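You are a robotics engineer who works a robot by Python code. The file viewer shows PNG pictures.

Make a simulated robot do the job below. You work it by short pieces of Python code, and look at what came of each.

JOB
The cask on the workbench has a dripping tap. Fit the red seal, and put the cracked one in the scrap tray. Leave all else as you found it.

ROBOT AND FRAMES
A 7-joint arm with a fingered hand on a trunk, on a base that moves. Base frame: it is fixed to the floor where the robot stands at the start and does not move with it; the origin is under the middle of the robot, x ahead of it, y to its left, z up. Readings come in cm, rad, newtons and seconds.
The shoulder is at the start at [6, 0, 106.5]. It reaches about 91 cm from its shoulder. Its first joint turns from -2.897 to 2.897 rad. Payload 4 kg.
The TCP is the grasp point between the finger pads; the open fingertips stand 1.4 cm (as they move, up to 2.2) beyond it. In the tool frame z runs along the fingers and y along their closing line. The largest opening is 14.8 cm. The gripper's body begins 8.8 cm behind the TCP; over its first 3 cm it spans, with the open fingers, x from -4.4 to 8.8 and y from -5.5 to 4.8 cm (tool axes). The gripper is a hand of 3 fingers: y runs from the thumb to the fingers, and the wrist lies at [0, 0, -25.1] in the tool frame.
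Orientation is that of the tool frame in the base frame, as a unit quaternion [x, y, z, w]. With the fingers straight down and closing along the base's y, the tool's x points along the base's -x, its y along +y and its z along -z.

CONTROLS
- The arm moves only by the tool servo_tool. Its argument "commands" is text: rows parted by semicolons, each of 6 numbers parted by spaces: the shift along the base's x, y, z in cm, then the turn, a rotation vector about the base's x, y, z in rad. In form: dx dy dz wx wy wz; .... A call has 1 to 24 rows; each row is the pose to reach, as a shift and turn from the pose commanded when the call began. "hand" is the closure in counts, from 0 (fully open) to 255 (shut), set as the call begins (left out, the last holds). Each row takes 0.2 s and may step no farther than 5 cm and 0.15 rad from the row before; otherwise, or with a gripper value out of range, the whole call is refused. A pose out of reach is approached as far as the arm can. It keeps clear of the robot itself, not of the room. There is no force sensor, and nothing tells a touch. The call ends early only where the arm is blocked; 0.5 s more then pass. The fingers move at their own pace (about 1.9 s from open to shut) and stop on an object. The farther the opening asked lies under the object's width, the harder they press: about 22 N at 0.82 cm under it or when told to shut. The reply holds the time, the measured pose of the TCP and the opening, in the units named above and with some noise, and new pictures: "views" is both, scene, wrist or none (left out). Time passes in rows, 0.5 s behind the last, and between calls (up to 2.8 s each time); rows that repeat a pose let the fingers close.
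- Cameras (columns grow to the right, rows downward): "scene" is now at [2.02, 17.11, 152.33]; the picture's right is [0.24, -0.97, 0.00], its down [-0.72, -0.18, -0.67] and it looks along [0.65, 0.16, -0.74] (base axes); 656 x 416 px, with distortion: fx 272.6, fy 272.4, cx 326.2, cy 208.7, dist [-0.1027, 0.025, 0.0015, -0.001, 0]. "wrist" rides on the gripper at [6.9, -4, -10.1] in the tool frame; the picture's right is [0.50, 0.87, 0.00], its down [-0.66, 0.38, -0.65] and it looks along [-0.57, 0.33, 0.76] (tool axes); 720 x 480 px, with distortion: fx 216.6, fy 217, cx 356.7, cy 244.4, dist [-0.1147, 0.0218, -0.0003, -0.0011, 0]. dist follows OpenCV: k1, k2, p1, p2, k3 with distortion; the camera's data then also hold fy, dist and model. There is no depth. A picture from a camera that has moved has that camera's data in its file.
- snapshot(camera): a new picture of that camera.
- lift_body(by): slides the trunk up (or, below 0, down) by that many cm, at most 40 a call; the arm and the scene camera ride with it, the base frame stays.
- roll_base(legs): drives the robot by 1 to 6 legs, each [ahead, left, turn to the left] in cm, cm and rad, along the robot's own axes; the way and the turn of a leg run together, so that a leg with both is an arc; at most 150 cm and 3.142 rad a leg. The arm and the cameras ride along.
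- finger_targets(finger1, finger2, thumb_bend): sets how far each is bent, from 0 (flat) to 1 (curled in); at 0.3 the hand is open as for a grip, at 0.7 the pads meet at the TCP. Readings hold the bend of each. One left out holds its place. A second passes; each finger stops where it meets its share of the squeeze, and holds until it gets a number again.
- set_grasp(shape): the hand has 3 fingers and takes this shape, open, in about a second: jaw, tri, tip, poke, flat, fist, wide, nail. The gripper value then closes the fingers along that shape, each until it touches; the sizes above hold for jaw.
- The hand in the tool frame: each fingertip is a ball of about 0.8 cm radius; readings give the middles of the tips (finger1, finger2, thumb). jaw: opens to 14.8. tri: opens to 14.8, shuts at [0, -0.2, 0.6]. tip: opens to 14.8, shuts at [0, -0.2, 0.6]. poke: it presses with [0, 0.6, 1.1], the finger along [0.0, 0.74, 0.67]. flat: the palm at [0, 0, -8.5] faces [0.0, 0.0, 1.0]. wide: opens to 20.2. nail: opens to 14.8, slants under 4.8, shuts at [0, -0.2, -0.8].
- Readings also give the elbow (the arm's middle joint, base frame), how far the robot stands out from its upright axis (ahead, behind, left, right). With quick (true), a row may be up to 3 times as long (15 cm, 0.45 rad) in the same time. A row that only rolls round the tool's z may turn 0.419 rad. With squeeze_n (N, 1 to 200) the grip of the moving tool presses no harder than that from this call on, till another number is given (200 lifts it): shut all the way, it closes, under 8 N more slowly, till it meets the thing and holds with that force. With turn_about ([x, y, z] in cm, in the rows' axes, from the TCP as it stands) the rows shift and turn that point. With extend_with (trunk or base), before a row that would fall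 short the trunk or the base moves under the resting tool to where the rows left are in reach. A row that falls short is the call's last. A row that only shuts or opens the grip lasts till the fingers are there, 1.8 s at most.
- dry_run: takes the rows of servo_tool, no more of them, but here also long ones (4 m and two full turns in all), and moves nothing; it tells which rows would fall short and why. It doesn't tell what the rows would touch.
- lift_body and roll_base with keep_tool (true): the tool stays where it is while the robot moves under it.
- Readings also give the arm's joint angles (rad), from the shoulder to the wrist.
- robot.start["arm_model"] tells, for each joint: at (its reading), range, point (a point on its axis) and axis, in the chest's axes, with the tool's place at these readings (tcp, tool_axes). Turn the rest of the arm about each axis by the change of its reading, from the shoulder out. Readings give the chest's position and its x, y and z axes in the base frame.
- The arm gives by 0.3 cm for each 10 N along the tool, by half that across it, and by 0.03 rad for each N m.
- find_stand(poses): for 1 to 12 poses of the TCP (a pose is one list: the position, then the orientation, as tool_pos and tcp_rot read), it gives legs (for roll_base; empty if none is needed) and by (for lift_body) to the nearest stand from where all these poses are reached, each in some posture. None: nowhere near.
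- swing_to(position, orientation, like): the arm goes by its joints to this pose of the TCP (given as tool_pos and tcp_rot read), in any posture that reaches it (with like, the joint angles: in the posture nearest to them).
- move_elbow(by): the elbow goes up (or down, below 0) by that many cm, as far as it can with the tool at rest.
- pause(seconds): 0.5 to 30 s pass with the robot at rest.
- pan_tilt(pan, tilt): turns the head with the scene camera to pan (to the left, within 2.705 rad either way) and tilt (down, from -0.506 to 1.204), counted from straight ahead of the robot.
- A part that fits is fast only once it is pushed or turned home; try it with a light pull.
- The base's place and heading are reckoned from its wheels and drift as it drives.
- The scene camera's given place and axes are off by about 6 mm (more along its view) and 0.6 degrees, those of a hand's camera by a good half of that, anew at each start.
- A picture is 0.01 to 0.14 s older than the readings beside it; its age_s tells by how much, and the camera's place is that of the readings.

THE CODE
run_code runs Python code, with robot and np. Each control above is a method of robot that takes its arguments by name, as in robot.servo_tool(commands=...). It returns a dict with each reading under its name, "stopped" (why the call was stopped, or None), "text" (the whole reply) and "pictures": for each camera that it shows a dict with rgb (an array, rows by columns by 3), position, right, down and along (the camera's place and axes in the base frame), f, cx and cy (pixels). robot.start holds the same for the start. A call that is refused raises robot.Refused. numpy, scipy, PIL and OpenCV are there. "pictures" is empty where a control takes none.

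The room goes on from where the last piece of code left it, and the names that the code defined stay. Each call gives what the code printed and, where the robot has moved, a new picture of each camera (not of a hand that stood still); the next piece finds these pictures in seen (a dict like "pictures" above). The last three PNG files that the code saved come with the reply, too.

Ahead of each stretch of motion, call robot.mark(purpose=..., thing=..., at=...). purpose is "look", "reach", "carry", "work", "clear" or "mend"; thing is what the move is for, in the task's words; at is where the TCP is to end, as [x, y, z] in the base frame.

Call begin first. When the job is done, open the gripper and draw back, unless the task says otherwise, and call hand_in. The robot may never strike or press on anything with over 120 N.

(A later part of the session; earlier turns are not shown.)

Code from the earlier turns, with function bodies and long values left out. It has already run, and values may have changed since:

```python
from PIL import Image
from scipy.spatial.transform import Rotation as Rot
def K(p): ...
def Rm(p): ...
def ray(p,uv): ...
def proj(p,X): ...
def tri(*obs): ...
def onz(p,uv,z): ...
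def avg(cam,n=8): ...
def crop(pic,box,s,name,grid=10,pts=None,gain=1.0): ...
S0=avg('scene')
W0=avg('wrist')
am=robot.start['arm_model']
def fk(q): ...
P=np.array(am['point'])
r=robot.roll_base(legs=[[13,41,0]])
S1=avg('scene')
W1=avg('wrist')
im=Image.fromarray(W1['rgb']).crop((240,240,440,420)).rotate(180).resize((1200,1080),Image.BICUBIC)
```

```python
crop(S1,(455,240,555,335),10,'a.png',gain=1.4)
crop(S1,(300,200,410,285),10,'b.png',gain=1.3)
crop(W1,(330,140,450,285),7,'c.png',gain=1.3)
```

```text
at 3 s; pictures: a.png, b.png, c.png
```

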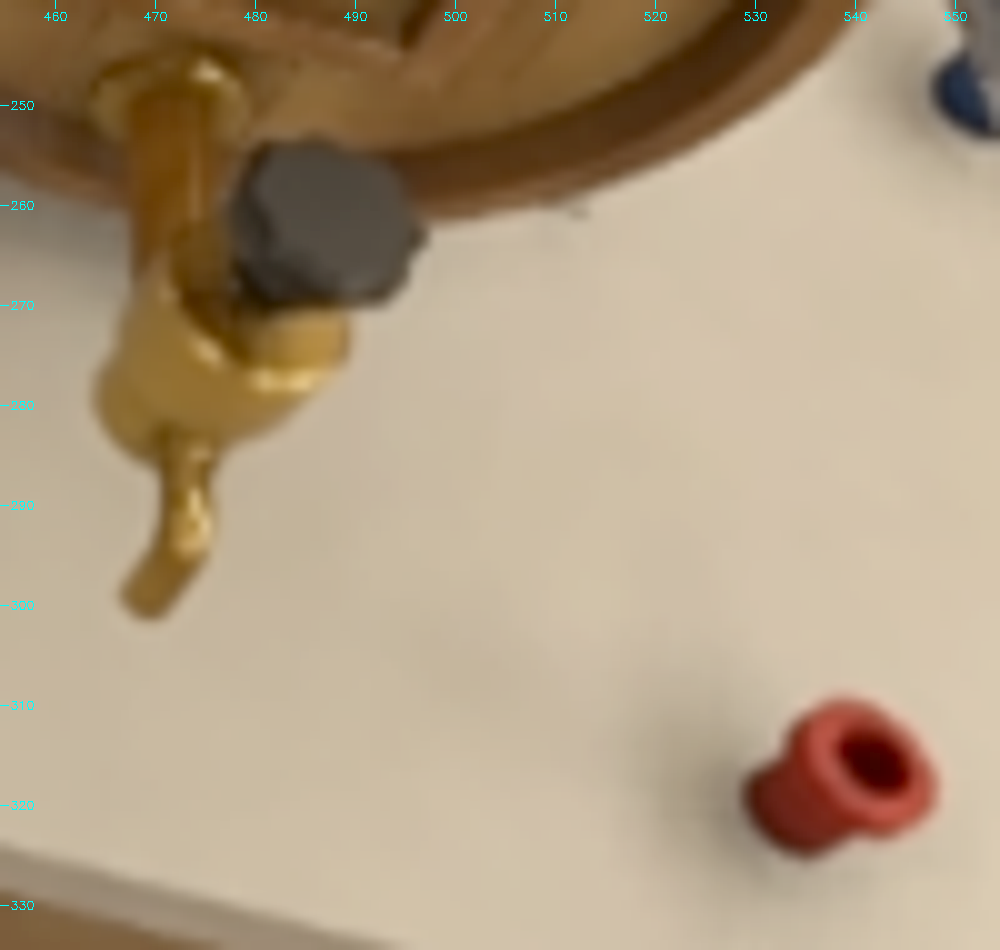

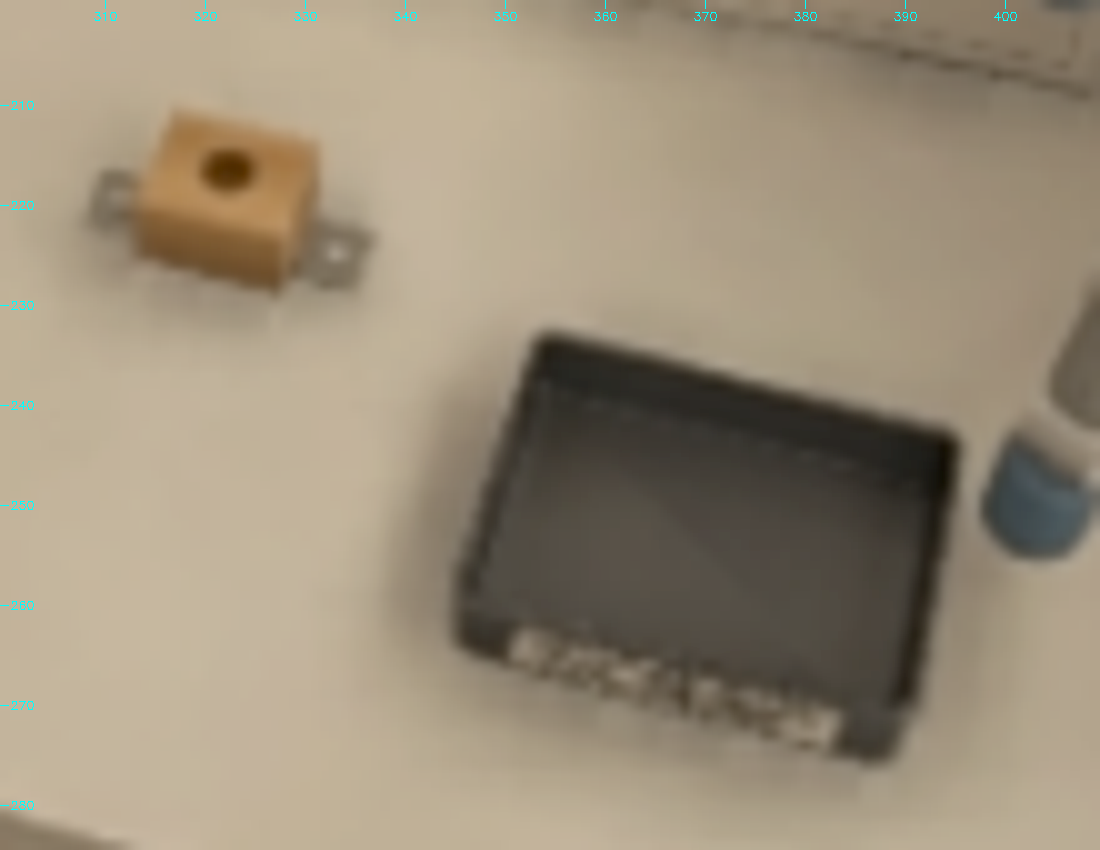

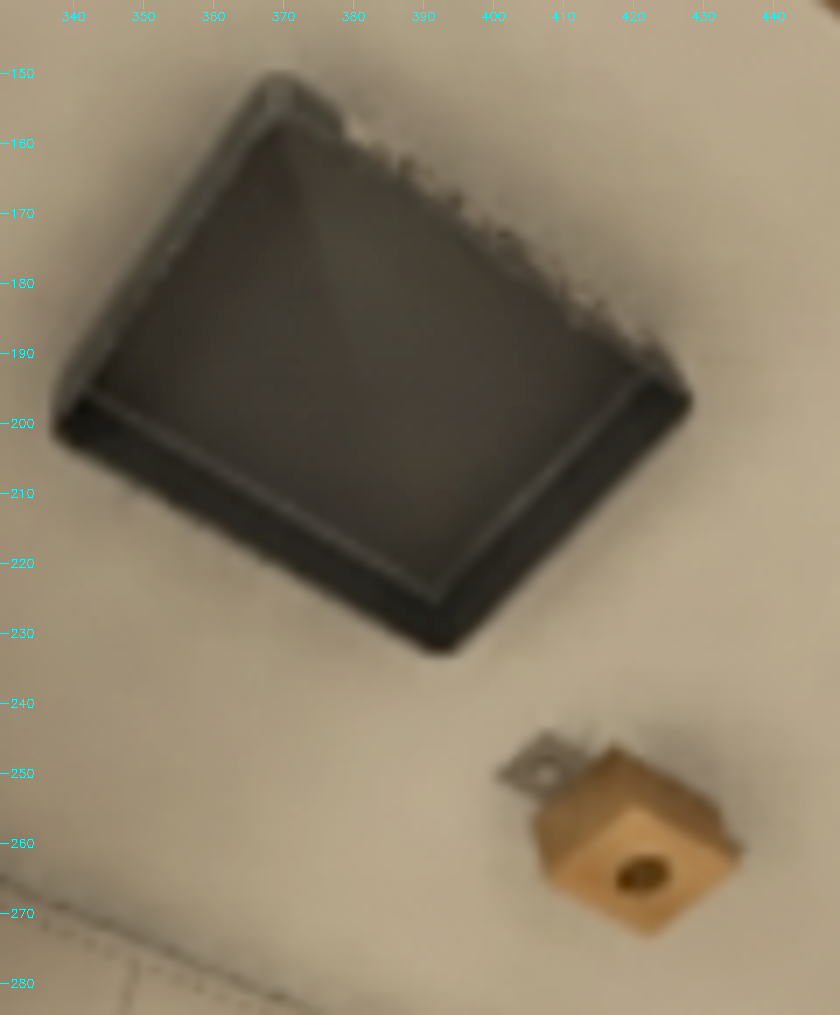

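```python
print('knob',tri((S1,(487.9,261.3)),(W1,(165.5,87.5))))
print('cap top',tri((S1,(480.5,270.0)),(W1,(196,84))))
print('spout',tri((S1,(469,298.8)),(W1,(243,42))))
print('hole',tri((S1,(322.3,216.5)),(W1,(421.2,264.7))))
print('screw',tri((S1,(333.2,224.8)),(W1,(407.5,249.5))))
print('tray BL',tri((S1,(353.5,232.8)),(W1,(392.5,233))),'BR',tri((S1,(395,243)),(W1,(337,201))),'FL',tri((S1,(345,257.5)),(W1,(428.5,197))))
print('seal',onz(S1,(541.6,315.8),87.0),onz(S1,(541.6,315.8),87.5), tri((S1,(541.6,315.8)),(S0,(383.9,243.0)),(W0,(357.5,206.2))))
print(tri((S1,(487.9,261.3)),(W1,(165.5,87.5)),(S0,(325.3,190.8)),(W0,(437.5,311.3))))
for uv in [(140,72),(150,59),(169,64),(186,81),(190.5,103),(183,115),(166,113),(149,98)]: print(onz(W1,uv,100.7))
```

```text
knob (array([ 52.3 ,  30.45, 102.59]), [0.53, 0.53])
cap top (array([52.66, 30.11, 98.1 ]), [0.52, 0.52])
spout (array([48.71, 30.19, 90.63]), [0.45, 0.45])
hole (array([68.47, 72.57, 86.85]), [0.04, 0.04])
screw (array([68.22, 68.93, 84.  ]), [0.01, 0.01])
tray BL (array([64.94, 61.89, 86.13]), [0.08, 0.08]) BR (array([64.7 , 49.06, 85.22]), [0.23, 0.23]) FL (array([54.9 , 62.4 , 87.05]), [0.39, 0.39])
seal [49.91 10.64 87.  ] [49.65 11.   87.5 ] (array([49.19, 11.66, 88.22]), [0.12, 0.23, 0.15])
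(array([ 52.99,  29.78, 101.32]), [0.49, 0.65, 0.33, 0.24])
[ 53.18  26.68 100.7 ]
[ 51.87  27.47 100.7 ]
[ 51.5   28.82 100.7 ]
[ 52.08  30.16 100.7 ]
[ 53.62  30.67 100.7 ]
[ 54.93  30.13 100.7 ]
[ 55.47  28.66 100.7 ]
[ 54.88  27.25 100.7 ]
at 3 s; pictures: none, as the robot has not moved
```

```python
R0=Rot.from_quat([0,1,0,0])
def Ryaw(y): return Rot.from_rotvec([0,0,y])*R0
st={}
def sync(r):
    st['p']=np.array(r['tool_pos'],float);st['R']=Rot.from_quat(r['tcp_rot'])
sync(r)
LOG=[]
def show(r):
    Rr=Rot.from_quat(r['tcp_rot']);e=(Rr*st['R'].inv()).as_rotvec()
    print('t',r['time_s'],'pos',r['tool_pos'],'err',(np.array(r['tool_pos'])-st['p']).round(2),'roterr',e.round(3),'w',r['gripper_width'],'tips',r['fingertips'],'j',r['joint angles'],'stop',r['stopped'])
def send(poses,quiet=False,**kw):
    # poses: list of (p,R), absolute
    r=None
    for i in range(0,len(poses),24):
        ch=poses[i:i+24]
        rows=[np.r_[p-st['p'],(R*st['R'].inv()).as_rotvec()] for p,R in ch]
        r=robot.servo_tool(commands='; '.join(' '.join('%.4f'%v for v in w) for w in rows),**kw)
        kw.pop('hand',None)
        st['p'],st['R']=np.array(ch[-1][0],float),ch[-1][1]
        LOG.append({k:v for k,v in r.items() if k!='pictures'})
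        if r['stopped']:
            show(r);print('STOPPED',r['text']);return r
    if not quiet: show(r)
    return r
def path(wps,v=3.2,w=0.12,blend=3.0,vend=None):
    # wps: list of (p,yaw or Rot); rounded corners, eased ends
    P=[st['p']]+[np.array(a,float) for a,b in wps];Rs=[st['R']]+[b if isinstance(b,Rot) else Ryaw(b) for a,b in wps]
    pts=[P[0]]
    for i in range(1,len(P)-1):
        a,b,c=P[i-1],P[i],P[i+1];la,lc=np.linalg.norm(b-a),np.linalg.norm(c-b);d=min(blend,la*.45,lc*.45)
        u,x=b+(a-b)/la*d,b+(c-b)/lc*d
        pts+=[(1-t)**2*u+2*t*(1-t)*b+t*t*x for t in np.linspace(0,1,9)]
    pts.append(P[-1]);pts=np.array(pts)
    s=np.r_[0,np.cumsum(np.linalg.norm(np.diff(pts,axis=0),axis=1))]+np.arange(len(pts))*1e-6
    sk=[0]+[s[1+9*(i-1)+4] for i in range(1,len(P)-1)]+[s[-1]]
    from scipy.spatial.transform import Slerp
    sl=Slerp(sk,Rot.concatenate(Rs))
    ss=np.linspace(0,s[-1],600);pp=np.stack([np.interp(ss,s,pts[:,k]) for k in range(3)],1);RR=sl(ss)
    c=np.r_[0,np.cumsum(np.maximum(np.linalg.norm(np.diff(pp,axis=0),axis=1)/v,(RR[1:]*RR[:-1].inv()).magnitude()/w))]
    T=c[-1];ramp=min(2.0,max(T,0.5));n=max(1,int(np.ceil(T+ramp)))
    tt=np.linspace(0,n,2000);vel=np.minimum(1,np.minimum(tt,n-tt)/ramp);cc=np.cumsum(vel);cc*=T/cc[-1]
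    out=[]
    for k in range(1,n+1):
        j=np.interp(np.interp(k,tt,cc),c+np.arange(600)*1e-9,ss) if k<n else s[-1]
        out.append((np.array([np.interp(j,s,pts[:,m]) for m in range(3)]),sl([j])[0]))
    return out
def go(wps,v=3.2,w=0.12,blend=3.0,**kw): return send(path(wps,v,w,blend),**kw)
robot.mark(purpose="reach",thing="tap knob",at=[53.2,29.2,106.5])
r=go([((53.2,29.2,106.5),0)],hand=125)
W2=avg('wrist',6);S2=avg('scene',4)
crop(W2,(290,110,430,250),7,'a.png',gain=1.4)
```

```text
t 4.8 pos [53.1, 29.32, 106.41] err [-0.1   0.12 -0.09] roterr [-0.002 -0.002  0.004] w 6.96 tips [[3.55, 2.07, 0.62], [-3.54, 2.19, 0.64], [0.04, -4.43, 0.54]] j [0.129, 0.031, -0.197, 1.915, 0.005, 1.196, -1.901] stop None
at 5 s; pictures: scene, wrist, a.png
```

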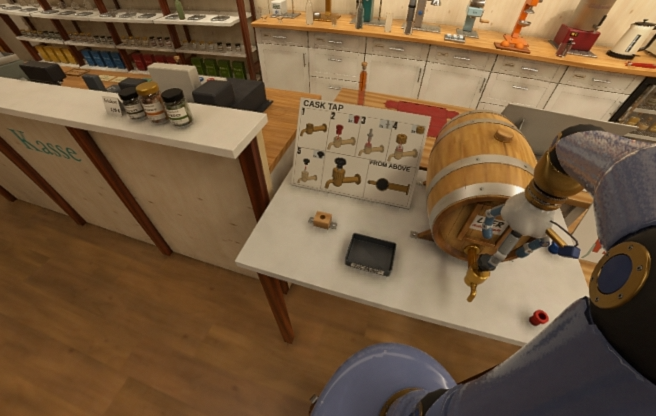

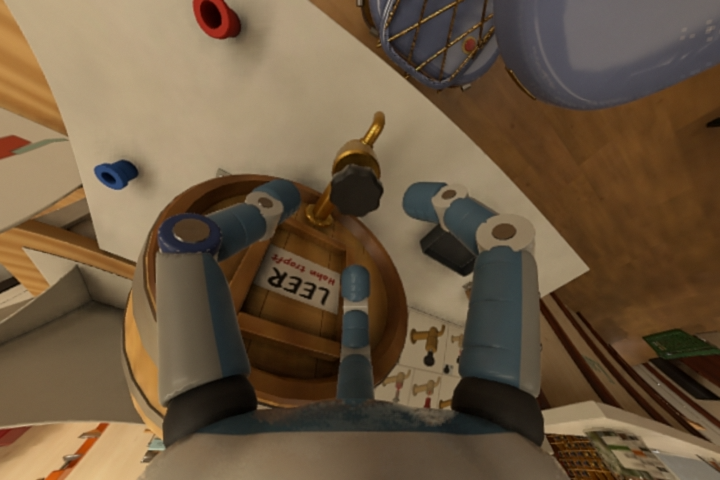

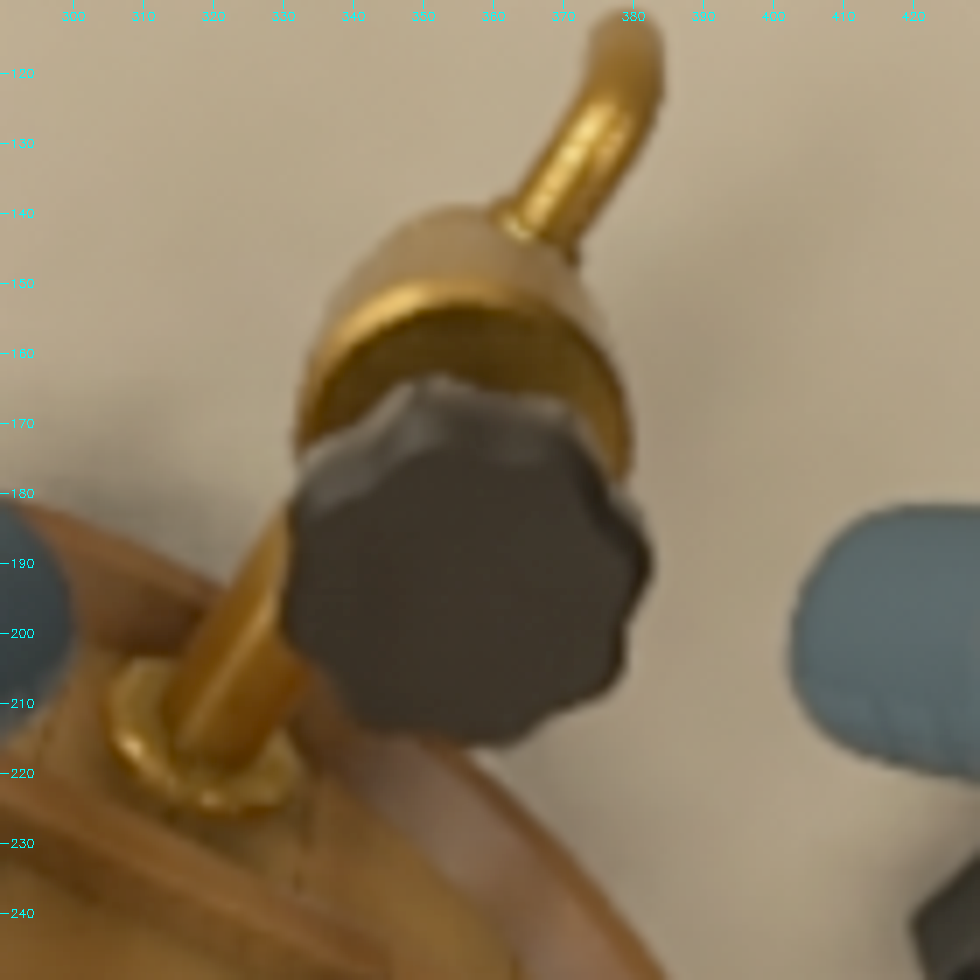

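```python
print('knob',tri((W1,(165.5,87.5)),(W2,(356,195.5))))
print('spout',tri((W1,(243,42)),(W2,(378.5,115))))
l1=[(140,72),(150,59.5),(169,64),(186,81),(190.5,103),(183,115),(166,113),(149,98)]
l2=[(333,182),(350,174),(369,178),(381,192),(378,207),(361,216),(342,213),(330,200)]
for z in (100.5,101,101.5,102):
    a=np.array([onz(W1,uv,z) for uv in l1]);b=np.array([onz(W2,uv,z) for uv in l2])
    print(z,a.mean(0).round(2),b.mean(0).round(2),np.linalg.norm(a-a.mean(0),axis=1).mean().round(2),np.linalg.norm(b-b.mean(0),axis=1).mean().round(2))
print(np.degrees(np.arctan2(*(b-b.mean(0))[:,1::-1].T)).round())
crop(W2,(180,0,260,50),10,'a.png')
crop(W2,(240,190,400,360),6,'b.png',gain=1.4)
print(W2['position'],W2['right'],W2['along'])
```

```text
knob (array([ 52.98,  29.21, 101.64]), [0.01, 0.01])
spout (array([48.65, 29.44, 89.99]), [0.13, 0.13])
100.5 [ 53.53  28.6  100.5 ] [ 53.57  29.49 100.5 ] 2.03 2.05
101 [ 53.32  28.93 101.  ] [ 53.34  29.36 101.  ] 1.98 1.99
101.5 [ 53.11  29.26 101.5 ] [ 53.11  29.24 101.5 ] 1.93 1.93
102 [ 52.91  29.59 102.  ] [ 52.88  29.11 102.  ] 1.88 1.86
[ -95. -137.  176.  130.   91.   43.   -5.  -50.]
[ 46.14  25.34 116.48] [-0.5009  0.8655 -0.002 ] [ 0.5653  0.3254 -0.758 ]
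at 5 s; pictures: a.png, b.png
```

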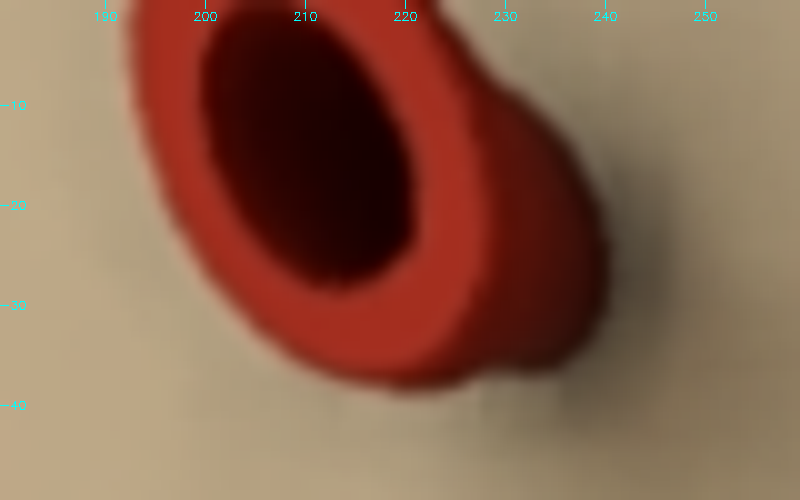

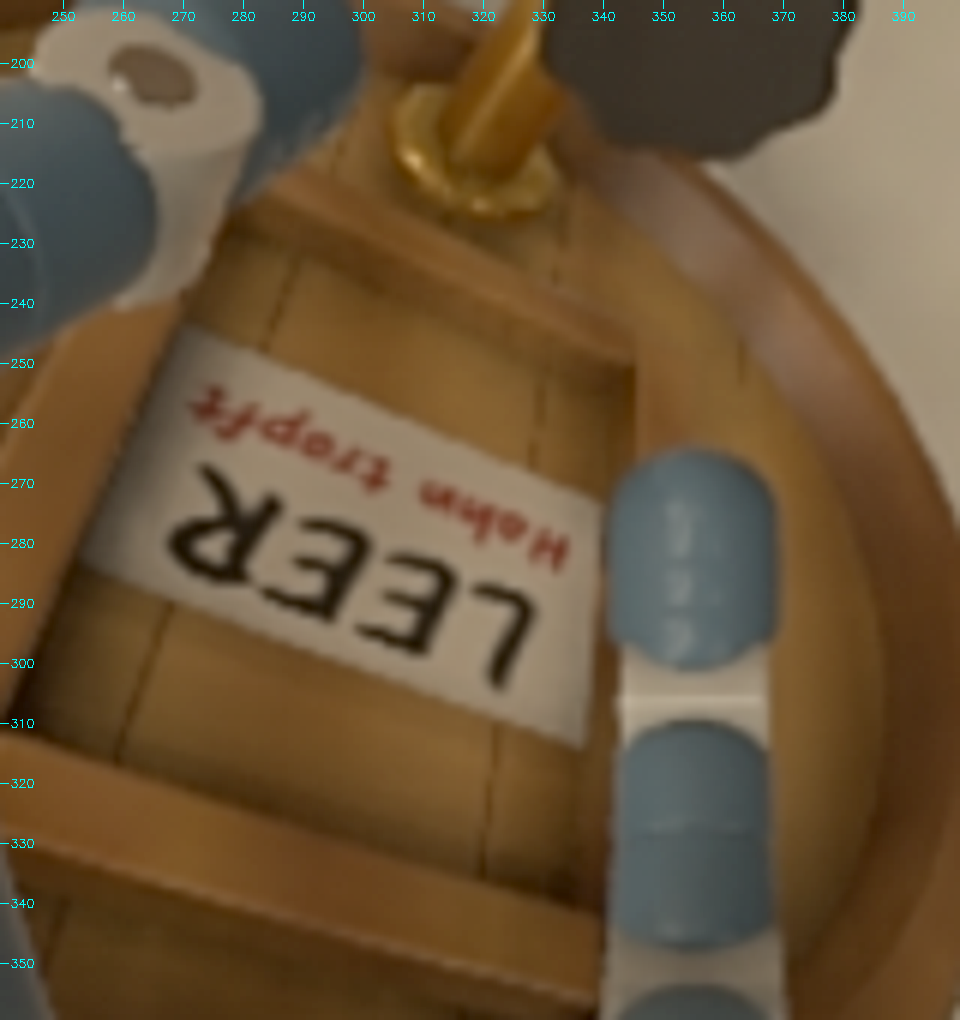

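```python
def zon(p,uv,xy):
    o,d=ray(p,uv);t=(np.array(xy)-o[:2])@d[:2]/(d[:2]@d[:2]);X=o+t*d;return X.round(2)
def circ(c,r,n=48): 
    a=np.linspace(0,2*np.pi,n,endpoint=False);return np.array(c)+np.stack([r*np.cos(a),r*np.sin(a),0*a],1)
def sph(p,c,r,n=40):
    d=np.array(c)-p['position'];d/=np.linalg.norm(d);u=np.cross(d,[0,0,1.]);u/=np.linalg.norm(u);v=np.cross(d,u)
    a=np.linspace(0,2*np.pi,n,endpoint=False);return proj(p,np.array(c)+r*np.outer(np.cos(a),u)+r*np.outer(np.sin(a),v))
def tipsw(r): return np.array(r['tool_pos'])+Rot.from_quat(r['tcp_rot']).apply(np.array(r['fingertips']))
rr=robot.snapshot(camera='wrist');print(rr['text'])
pts=np.vstack([sph(W2,c,0.8) for c in tipsw(r)])
crop(W2,(250,160,460,310),5,'a.png',pts=pts,gain=1.3)
A=(53.1,29.25)
pts=np.vstack([proj(W1,circ((*A,z),rad)) for z,rad in [(101.5,1.93),(100.2,1.93),(97.5,2.0),(94.2,2.0),(91,1.6)]])
crop(W1,(130,25,260,165),8,'b.png',gain=1.4,pts=pts)
pts=np.vstack([proj(W0,circ((53.45,30.17,z-.6),rad)) for z,rad in [(101.5,1.93),(100.2,1.93),(98.3,.8),(97.5,2.0),(94.2,2.0),(91,1.6)]])
crop(W0,(400,245,470,330),12,'c.png',gain=1.4,pts=pts)
```

```text
taken
at 5 s; pictures: a.png, b.png, c.png
```

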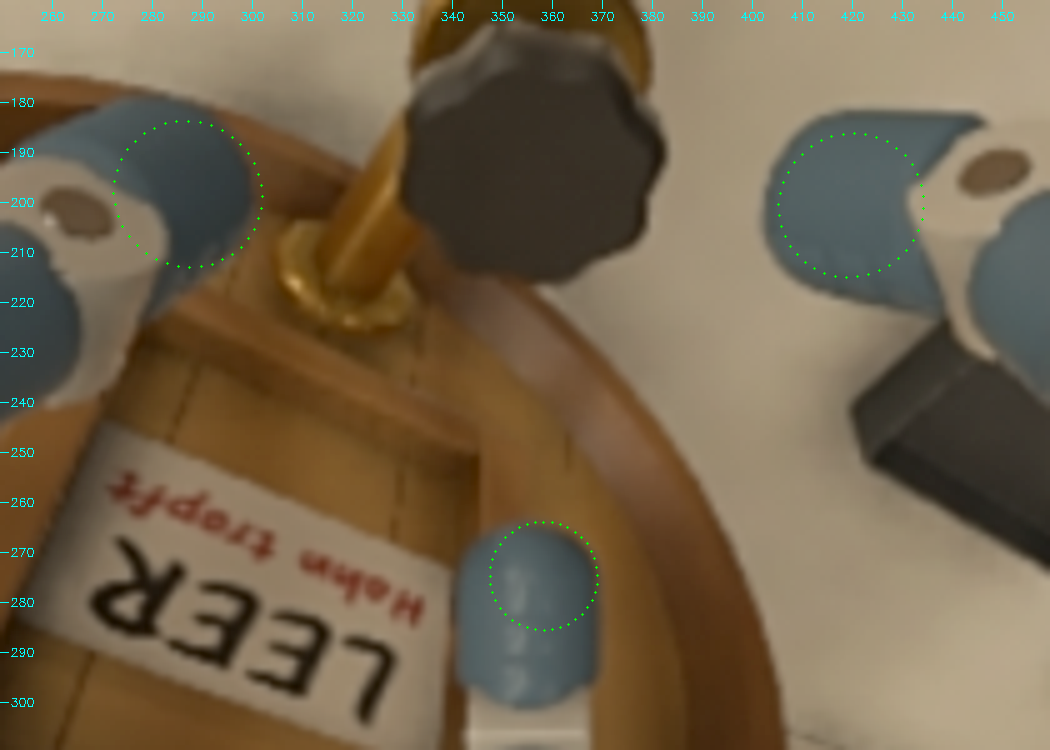

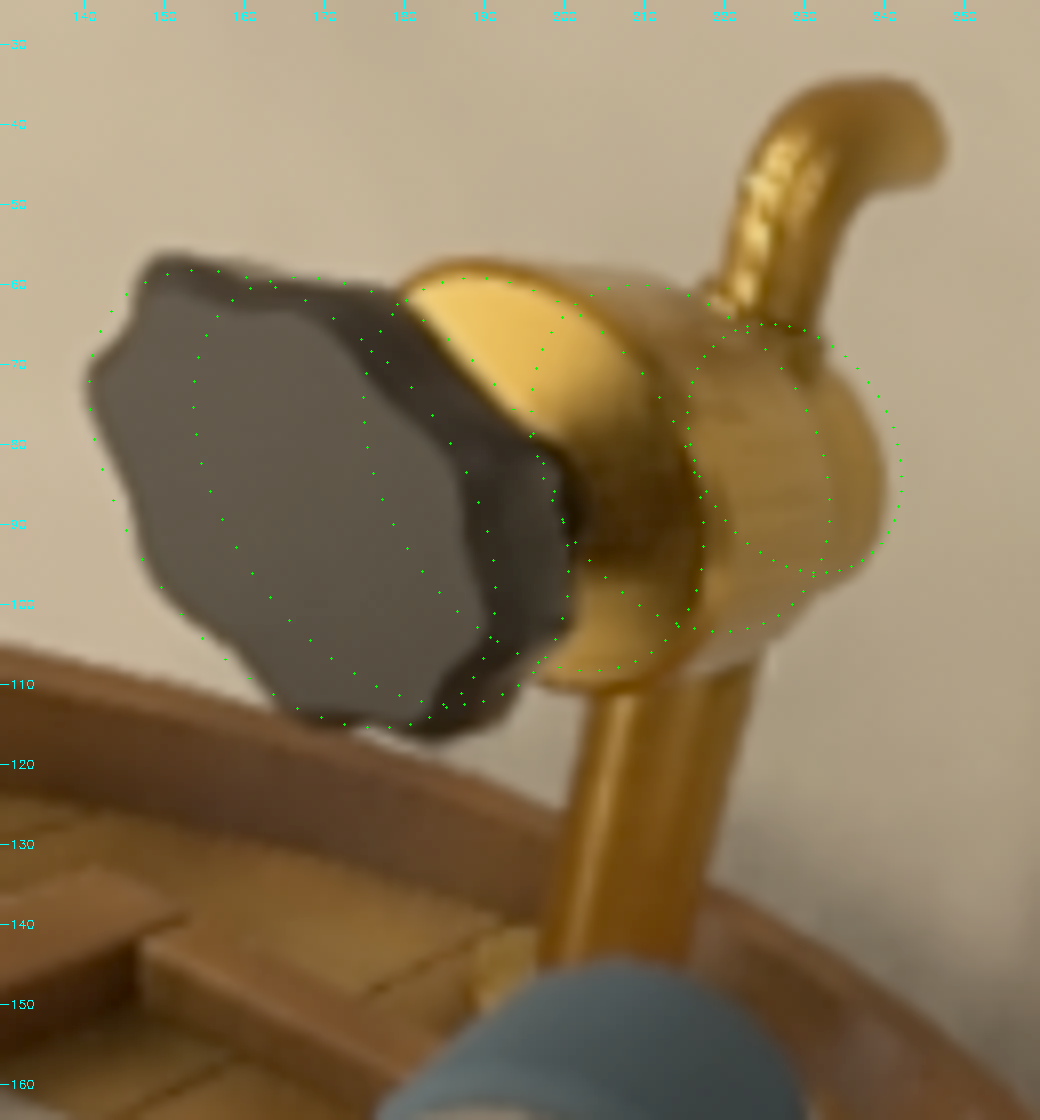

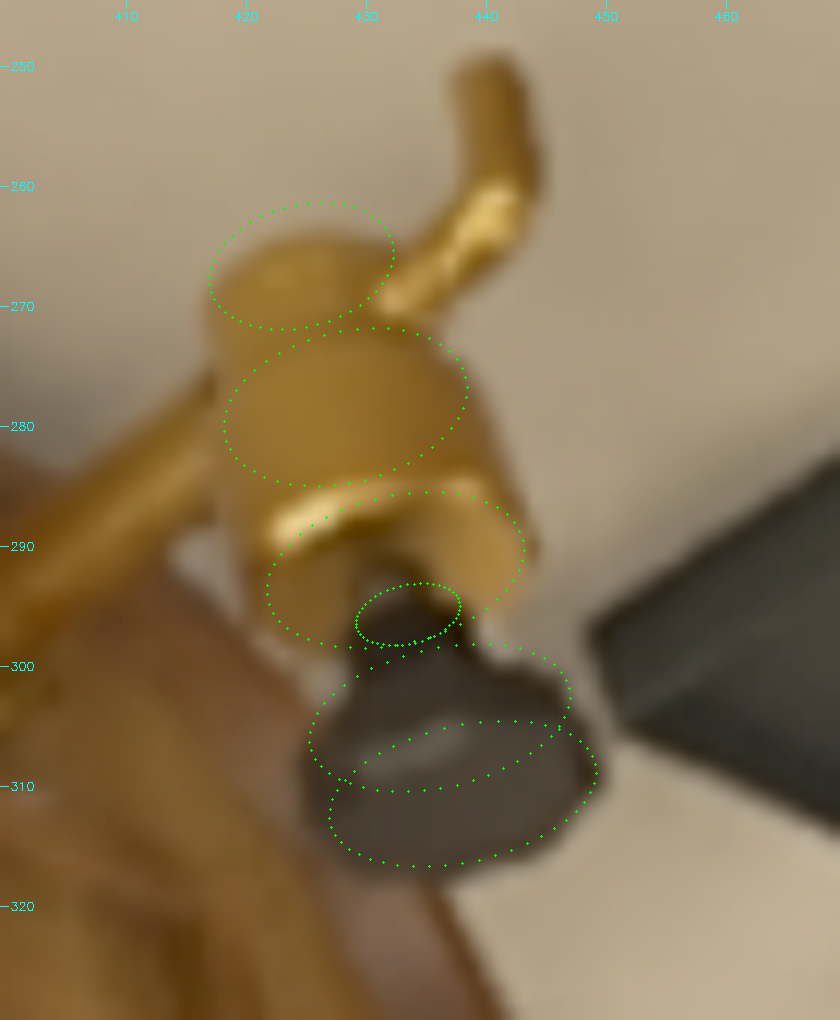

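```python
robot.mark(purpose="reach",thing="tap knob",at=[53.05,29.35,101.4])
r=go([((53.1,29.3,101.45),0)],hand=145)
def hold(n=1,**kw): return send([(st['p'],st['R'])]*n,**kw)
def center(r):
    t=np.array(r['fingertips']);A_=np.c_[2*t[:,:2],np.ones(3)];s=np.linalg.solve(A_,(t[:,:2]**2).sum(1));c=s[:2];rad=np.sqrt(s[2]+c@c)
    w=np.array(r['tool_pos'])+Rot.from_quat(r['tcp_rot']).apply([c[0],c[1],t[:,2].mean()])
    return c.round(2),round(rad-.8,2),w.round(2)
r=hold(1,hand=255)
print(center(r))
W3=avg('wrist',4)
crop(W3,(270,150,440,310),6,'a.png',gain=1.4)
```

```text
t 6.1 pos [52.79, 29.42, 101.54] err [-0.31  0.12  0.09] roterr [-0.002 -0.002  0.004] w 6.38 tips [[3.36, 1.96, 0.57], [-3.42, 1.98, 0.66], [-0.01, -4.0, 0.62]] j [0.133, 0.077, -0.195, 2.026, 0.016, 1.038, -1.906] stop None
t 7.6 pos [52.91, 29.49, 101.59] err [-0.19  0.19  0.14] roterr [-0.002 -0.002  0.004] w 4.07 tips [[2.21, 1.29, 0.62], [-2.69, 1.49, 0.65], [0.05, -2.91, 0.55]] j [0.133, 0.077, -0.197, 2.026, 0.016, 1.038, -1.906] stop None
(array([-0.3 , -0.07]), np.float64(2.06), array([ 53.21,  29.42, 100.98]))
at 8 s; pictures: scene, wrist, a.png
```

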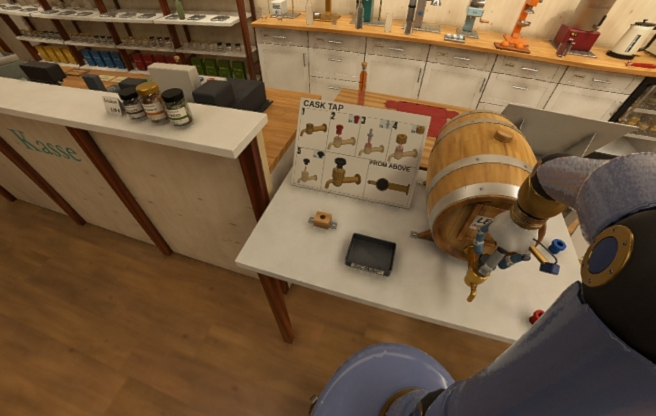

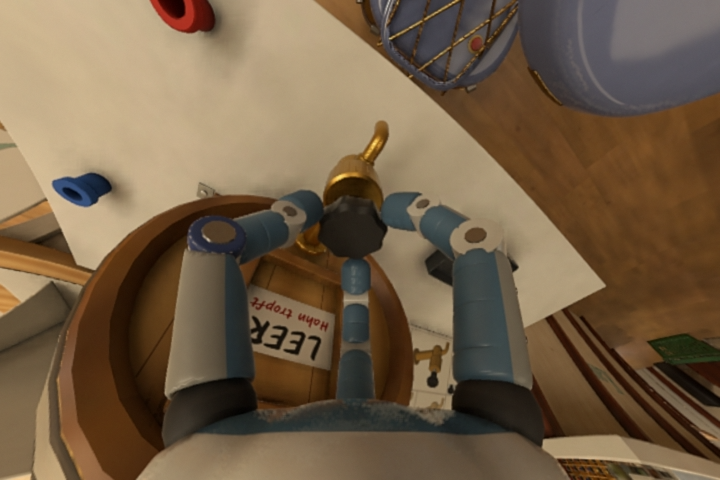

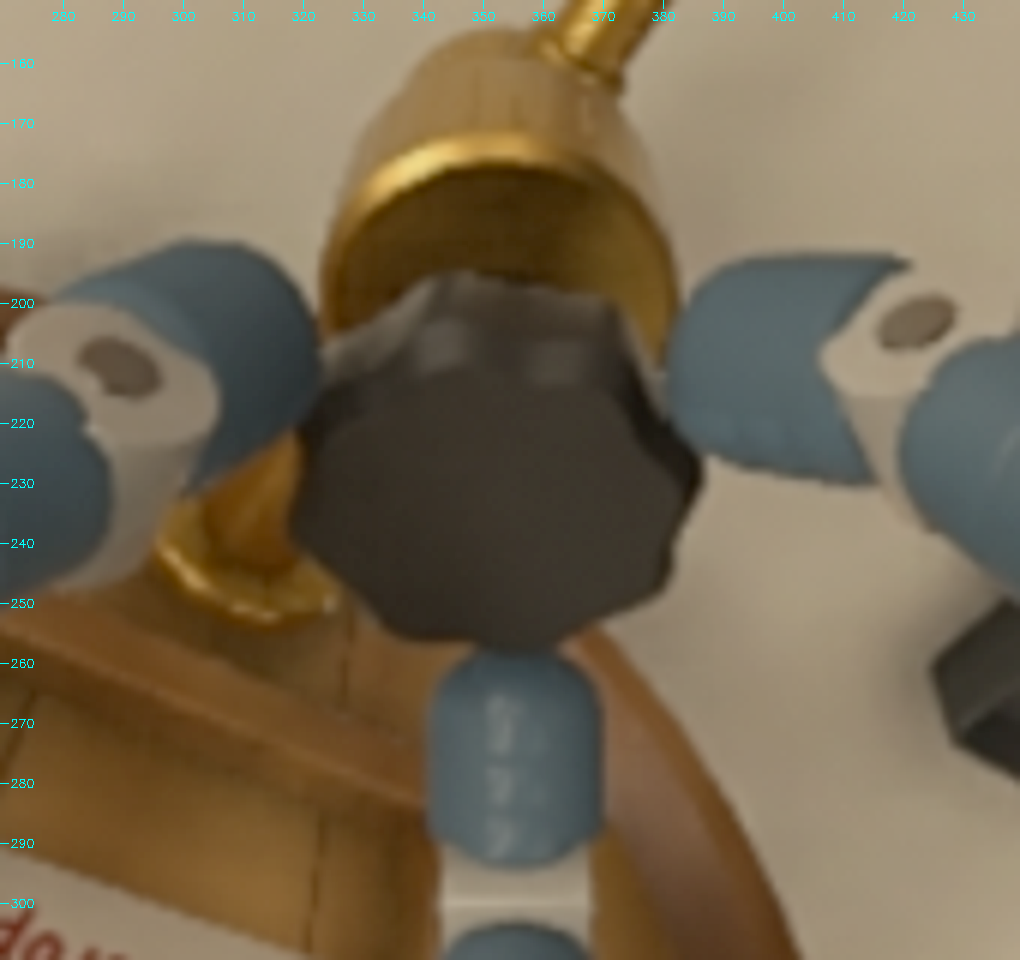

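```python
robot.mark(purpose="work",thing="tap knob",at=[53.0,29.4,102.6])
p0=st['p'].copy()
r=send([(p0+[0,0,dz],st['R']) for dz in (0.25,0.6,1.0)])
print(center(r))
W4=avg('wrist',4)
crop(W4,(270,150,440,310),6,'a.png',gain=1.4)
```

```text
t 8.7 pos [53.01, 29.41, 102.35] err [-0.09  0.11 -0.1 ] roterr [-0.002 -0.002  0.004] w 2.92 tips [[0.69, 0.42, 0.0], [-1.04, 0.6, 0.04], [-0.02, -1.47, 0.21]] j [0.131, 0.07, -0.195, 2.004, 0.012, 1.068, -1.902] stop None
(array([-0.26, -0.3 ]), np.float64(0.39), array([ 53.27,  29.11, 102.27]))
at 9 s; pictures: scene, wrist, a.png
```

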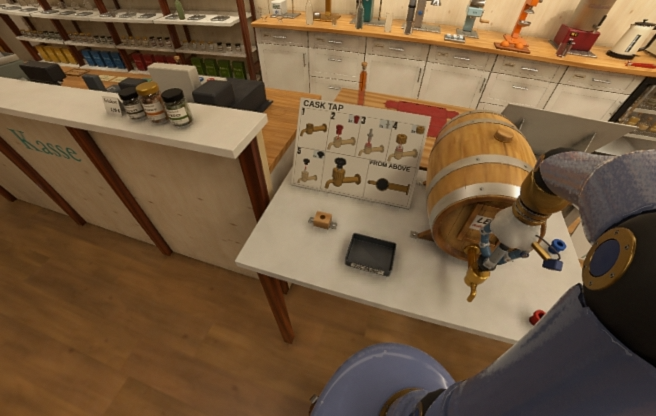

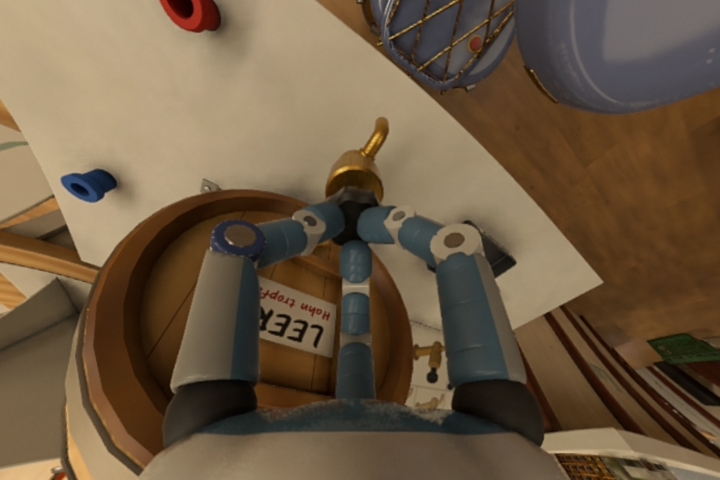

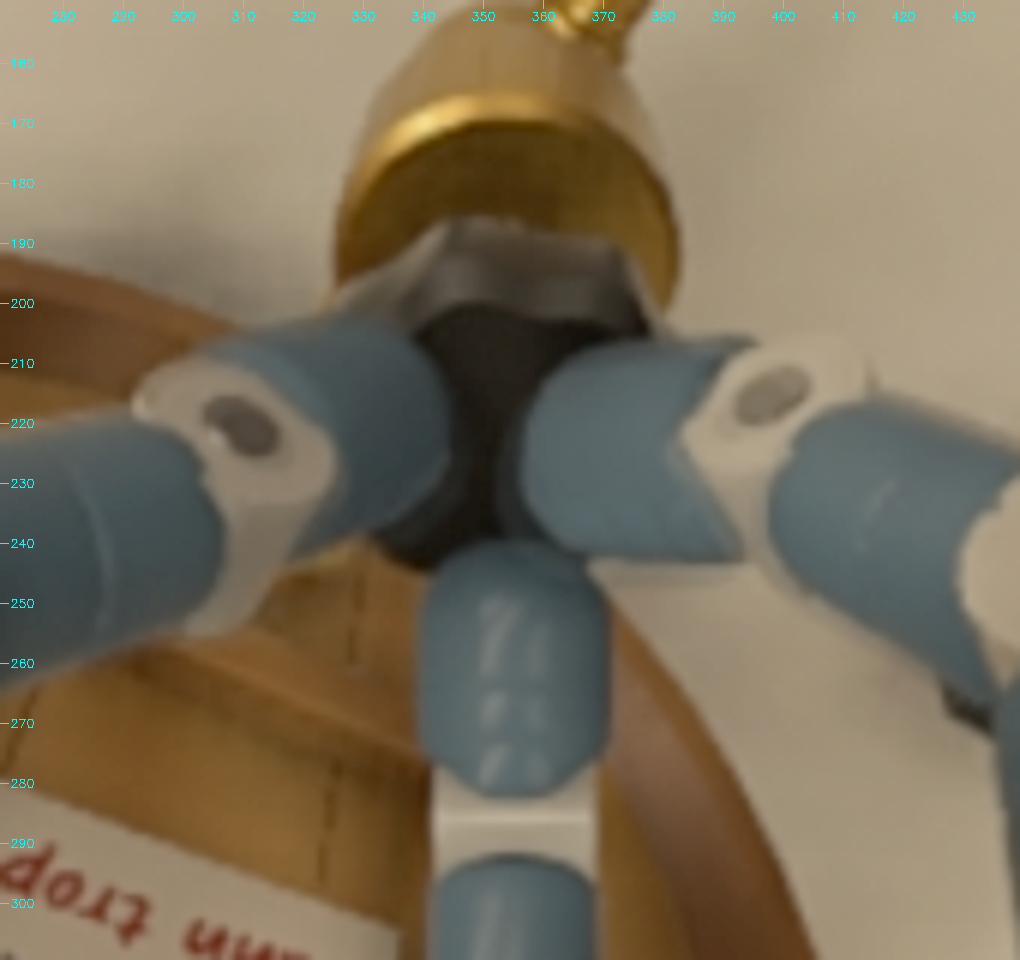

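```python
robot.mark(purpose="mend",thing="tap knob",at=[53.2,29.4,100.7])
q=np.array([53.35,29.3,0])
r=send([(q+[0,0,z],Ryaw(0)) for z in (103.1,103.3,103.3,103.2,102.6,101.6,100.9,100.6)],hand=150)
r=hold(1,hand=255)
print(center(r))
W5=avg('wrist',4)
crop(W5,(270,150,440,310),6,'a.png',gain=1.4)
```

```text
t 11.0 pos [53.35, 29.56, 100.6] err [0.   0.26 0.  ] roterr [-0.002 -0.002  0.004] w 6.13 tips [[3.42, 1.9, 0.57], [-3.36, 1.91, 0.59], [0.04, -3.85, 0.59]] j [0.134, 0.099, -0.194, 2.028, 0.021, 1.016, -1.908] stop None
t 13.4 pos [53.38, 29.55, 100.56] err [ 0.03  0.25 -0.04] roterr [-0.004 -0.002  0.004] w 3.93 tips [[2.48, 1.37, 0.58], [-2.19, 1.29, 0.5], [-0.01, -2.59, 0.59]] j [0.133, 0.099, -0.194, 2.028, 0.019, 1.014, -1.906] stop None
(array([0.17, 0.06]), np.float64(1.86), array([ 53.21,  29.61, 100.  ]))
at 13 s; pictures: scene, wrist, a.png
```

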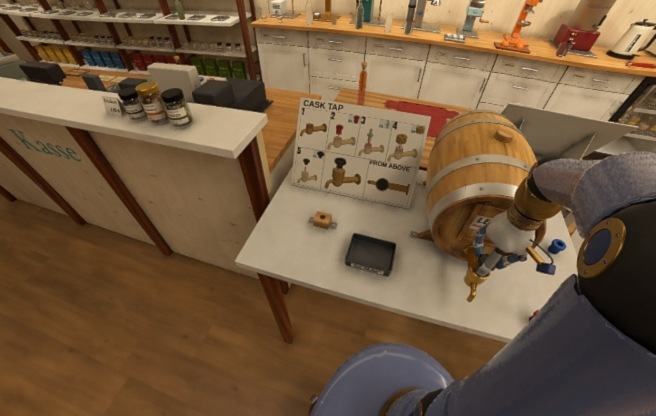

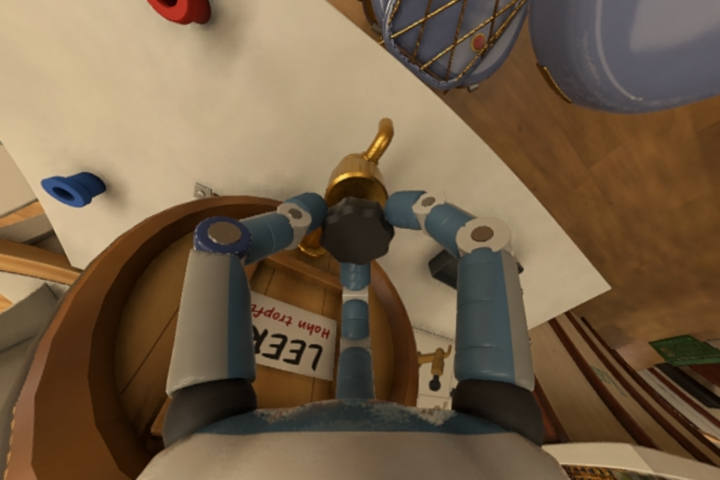

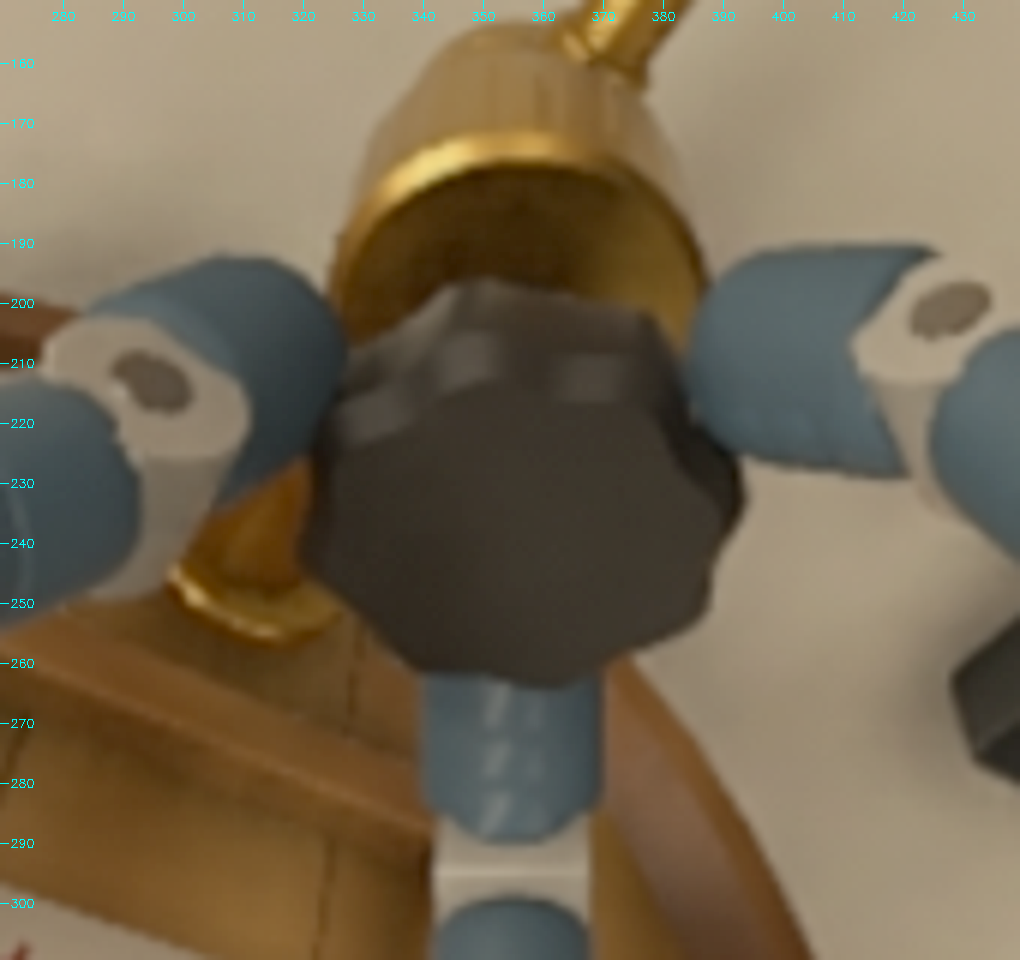

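```python
robot.mark(purpose="work",thing="tap knob",at=[53.3,29.5,101.2])
p0=st['p'].copy()
r=send([(p0+[0,0,dz],st['R']) for dz in (0.3,0.6)])
print(center(r))
W6=avg('wrist',4)
crop(W6,(270,150,440,310),6,'a.png',gain=1.4)
```

```text
t 14.4 pos [53.33, 29.43, 101.34] err [-0.02  0.13  0.14] roterr [-0.004 -0.002  0.004] w 3.92 tips [[2.48, 1.37, 0.58], [-2.2, 1.17, 0.54], [-0.01, -2.59, 0.59]] j [0.133, 0.089, -0.194, 2.018, 0.017, 1.033, -1.906] stop None
(array([0.19, 0.05]), np.float64(1.84), array([ 53.14,  29.47, 100.77]))
at 14 s; pictures: scene, wrist, a.png
```

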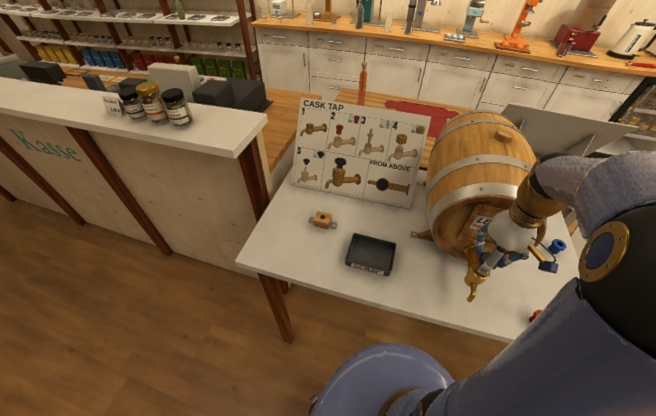

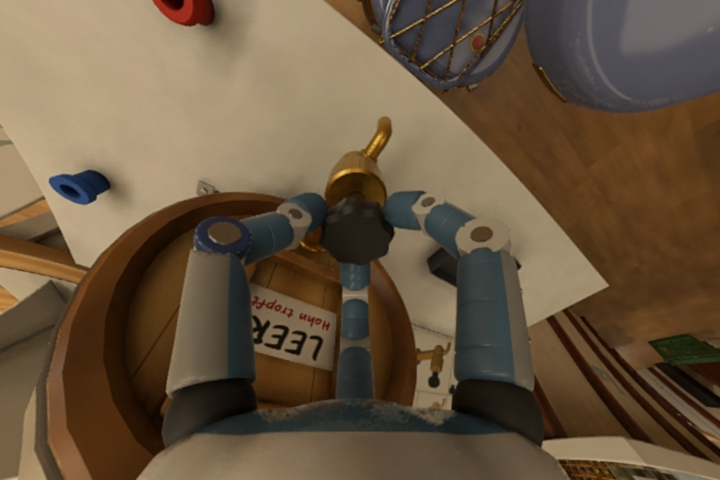

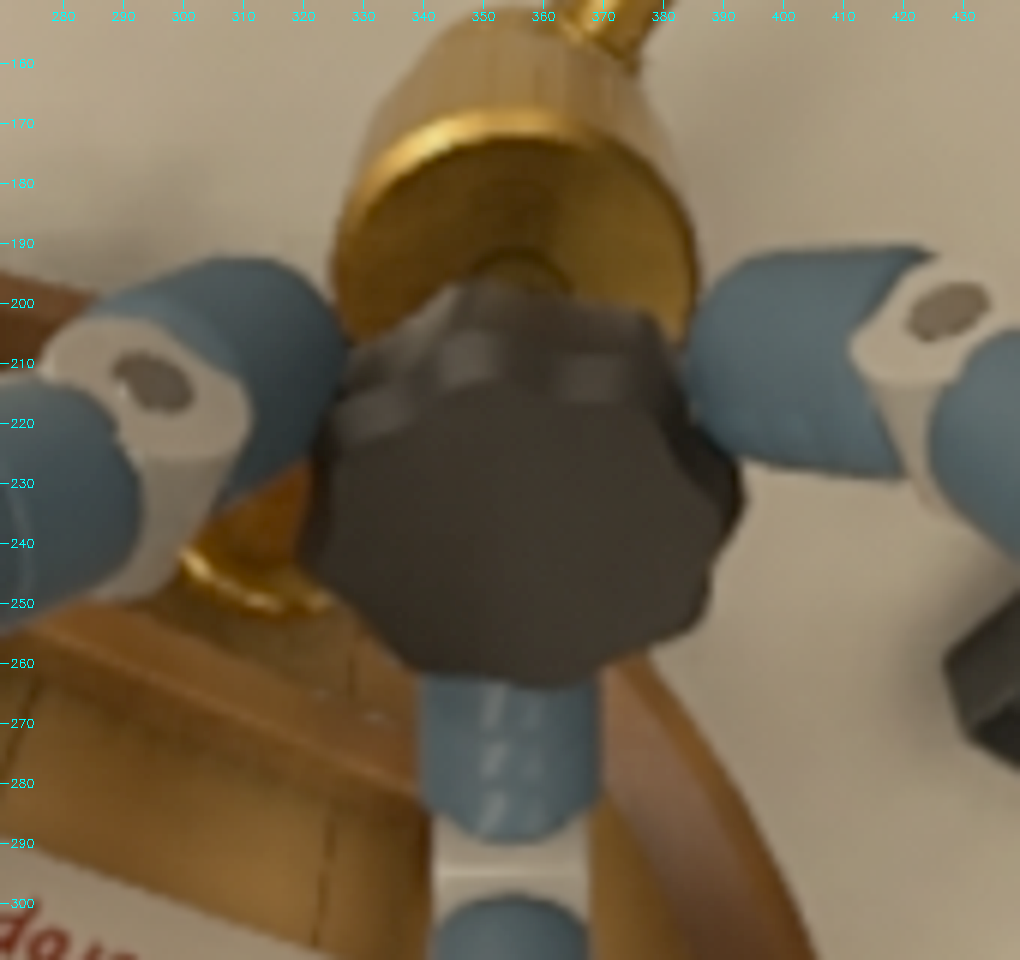

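```python
robot.mark(purpose="work",thing="tap knob",at=[53.3,29.5,105.2])
KNOB_CMD=np.array([53.35,29.3,100.6])
r=go([((53.35,29.3,105.2),0)],v=1.5)
print(center(r))
W7=avg('wrist',4);S7=avg('scene',6)
crop(W7,(270,120,440,280),6,'a.png',gain=1.4)
crop(S7,(450,220,530,305),11,'b.png',gain=1.4)
```

```text
t 15.8 pos [53.31, 29.49, 105.31] err [-0.04  0.19  0.11] roterr [-0.002 -0.002  0.004] w 3.92 tips [[2.48, 1.37, 0.58], [-2.21, 1.35, 0.51], [-0.01, -2.59, 0.59]] j [0.131, 0.047, -0.19, 1.934, 0.007, 1.161, -1.895] stop None
(array([0.14, 0.08]), np.float64(1.87), array([ 53.17,  29.57, 104.75]))
at 16 s; pictures: scene, wrist, a.png, b.png
```

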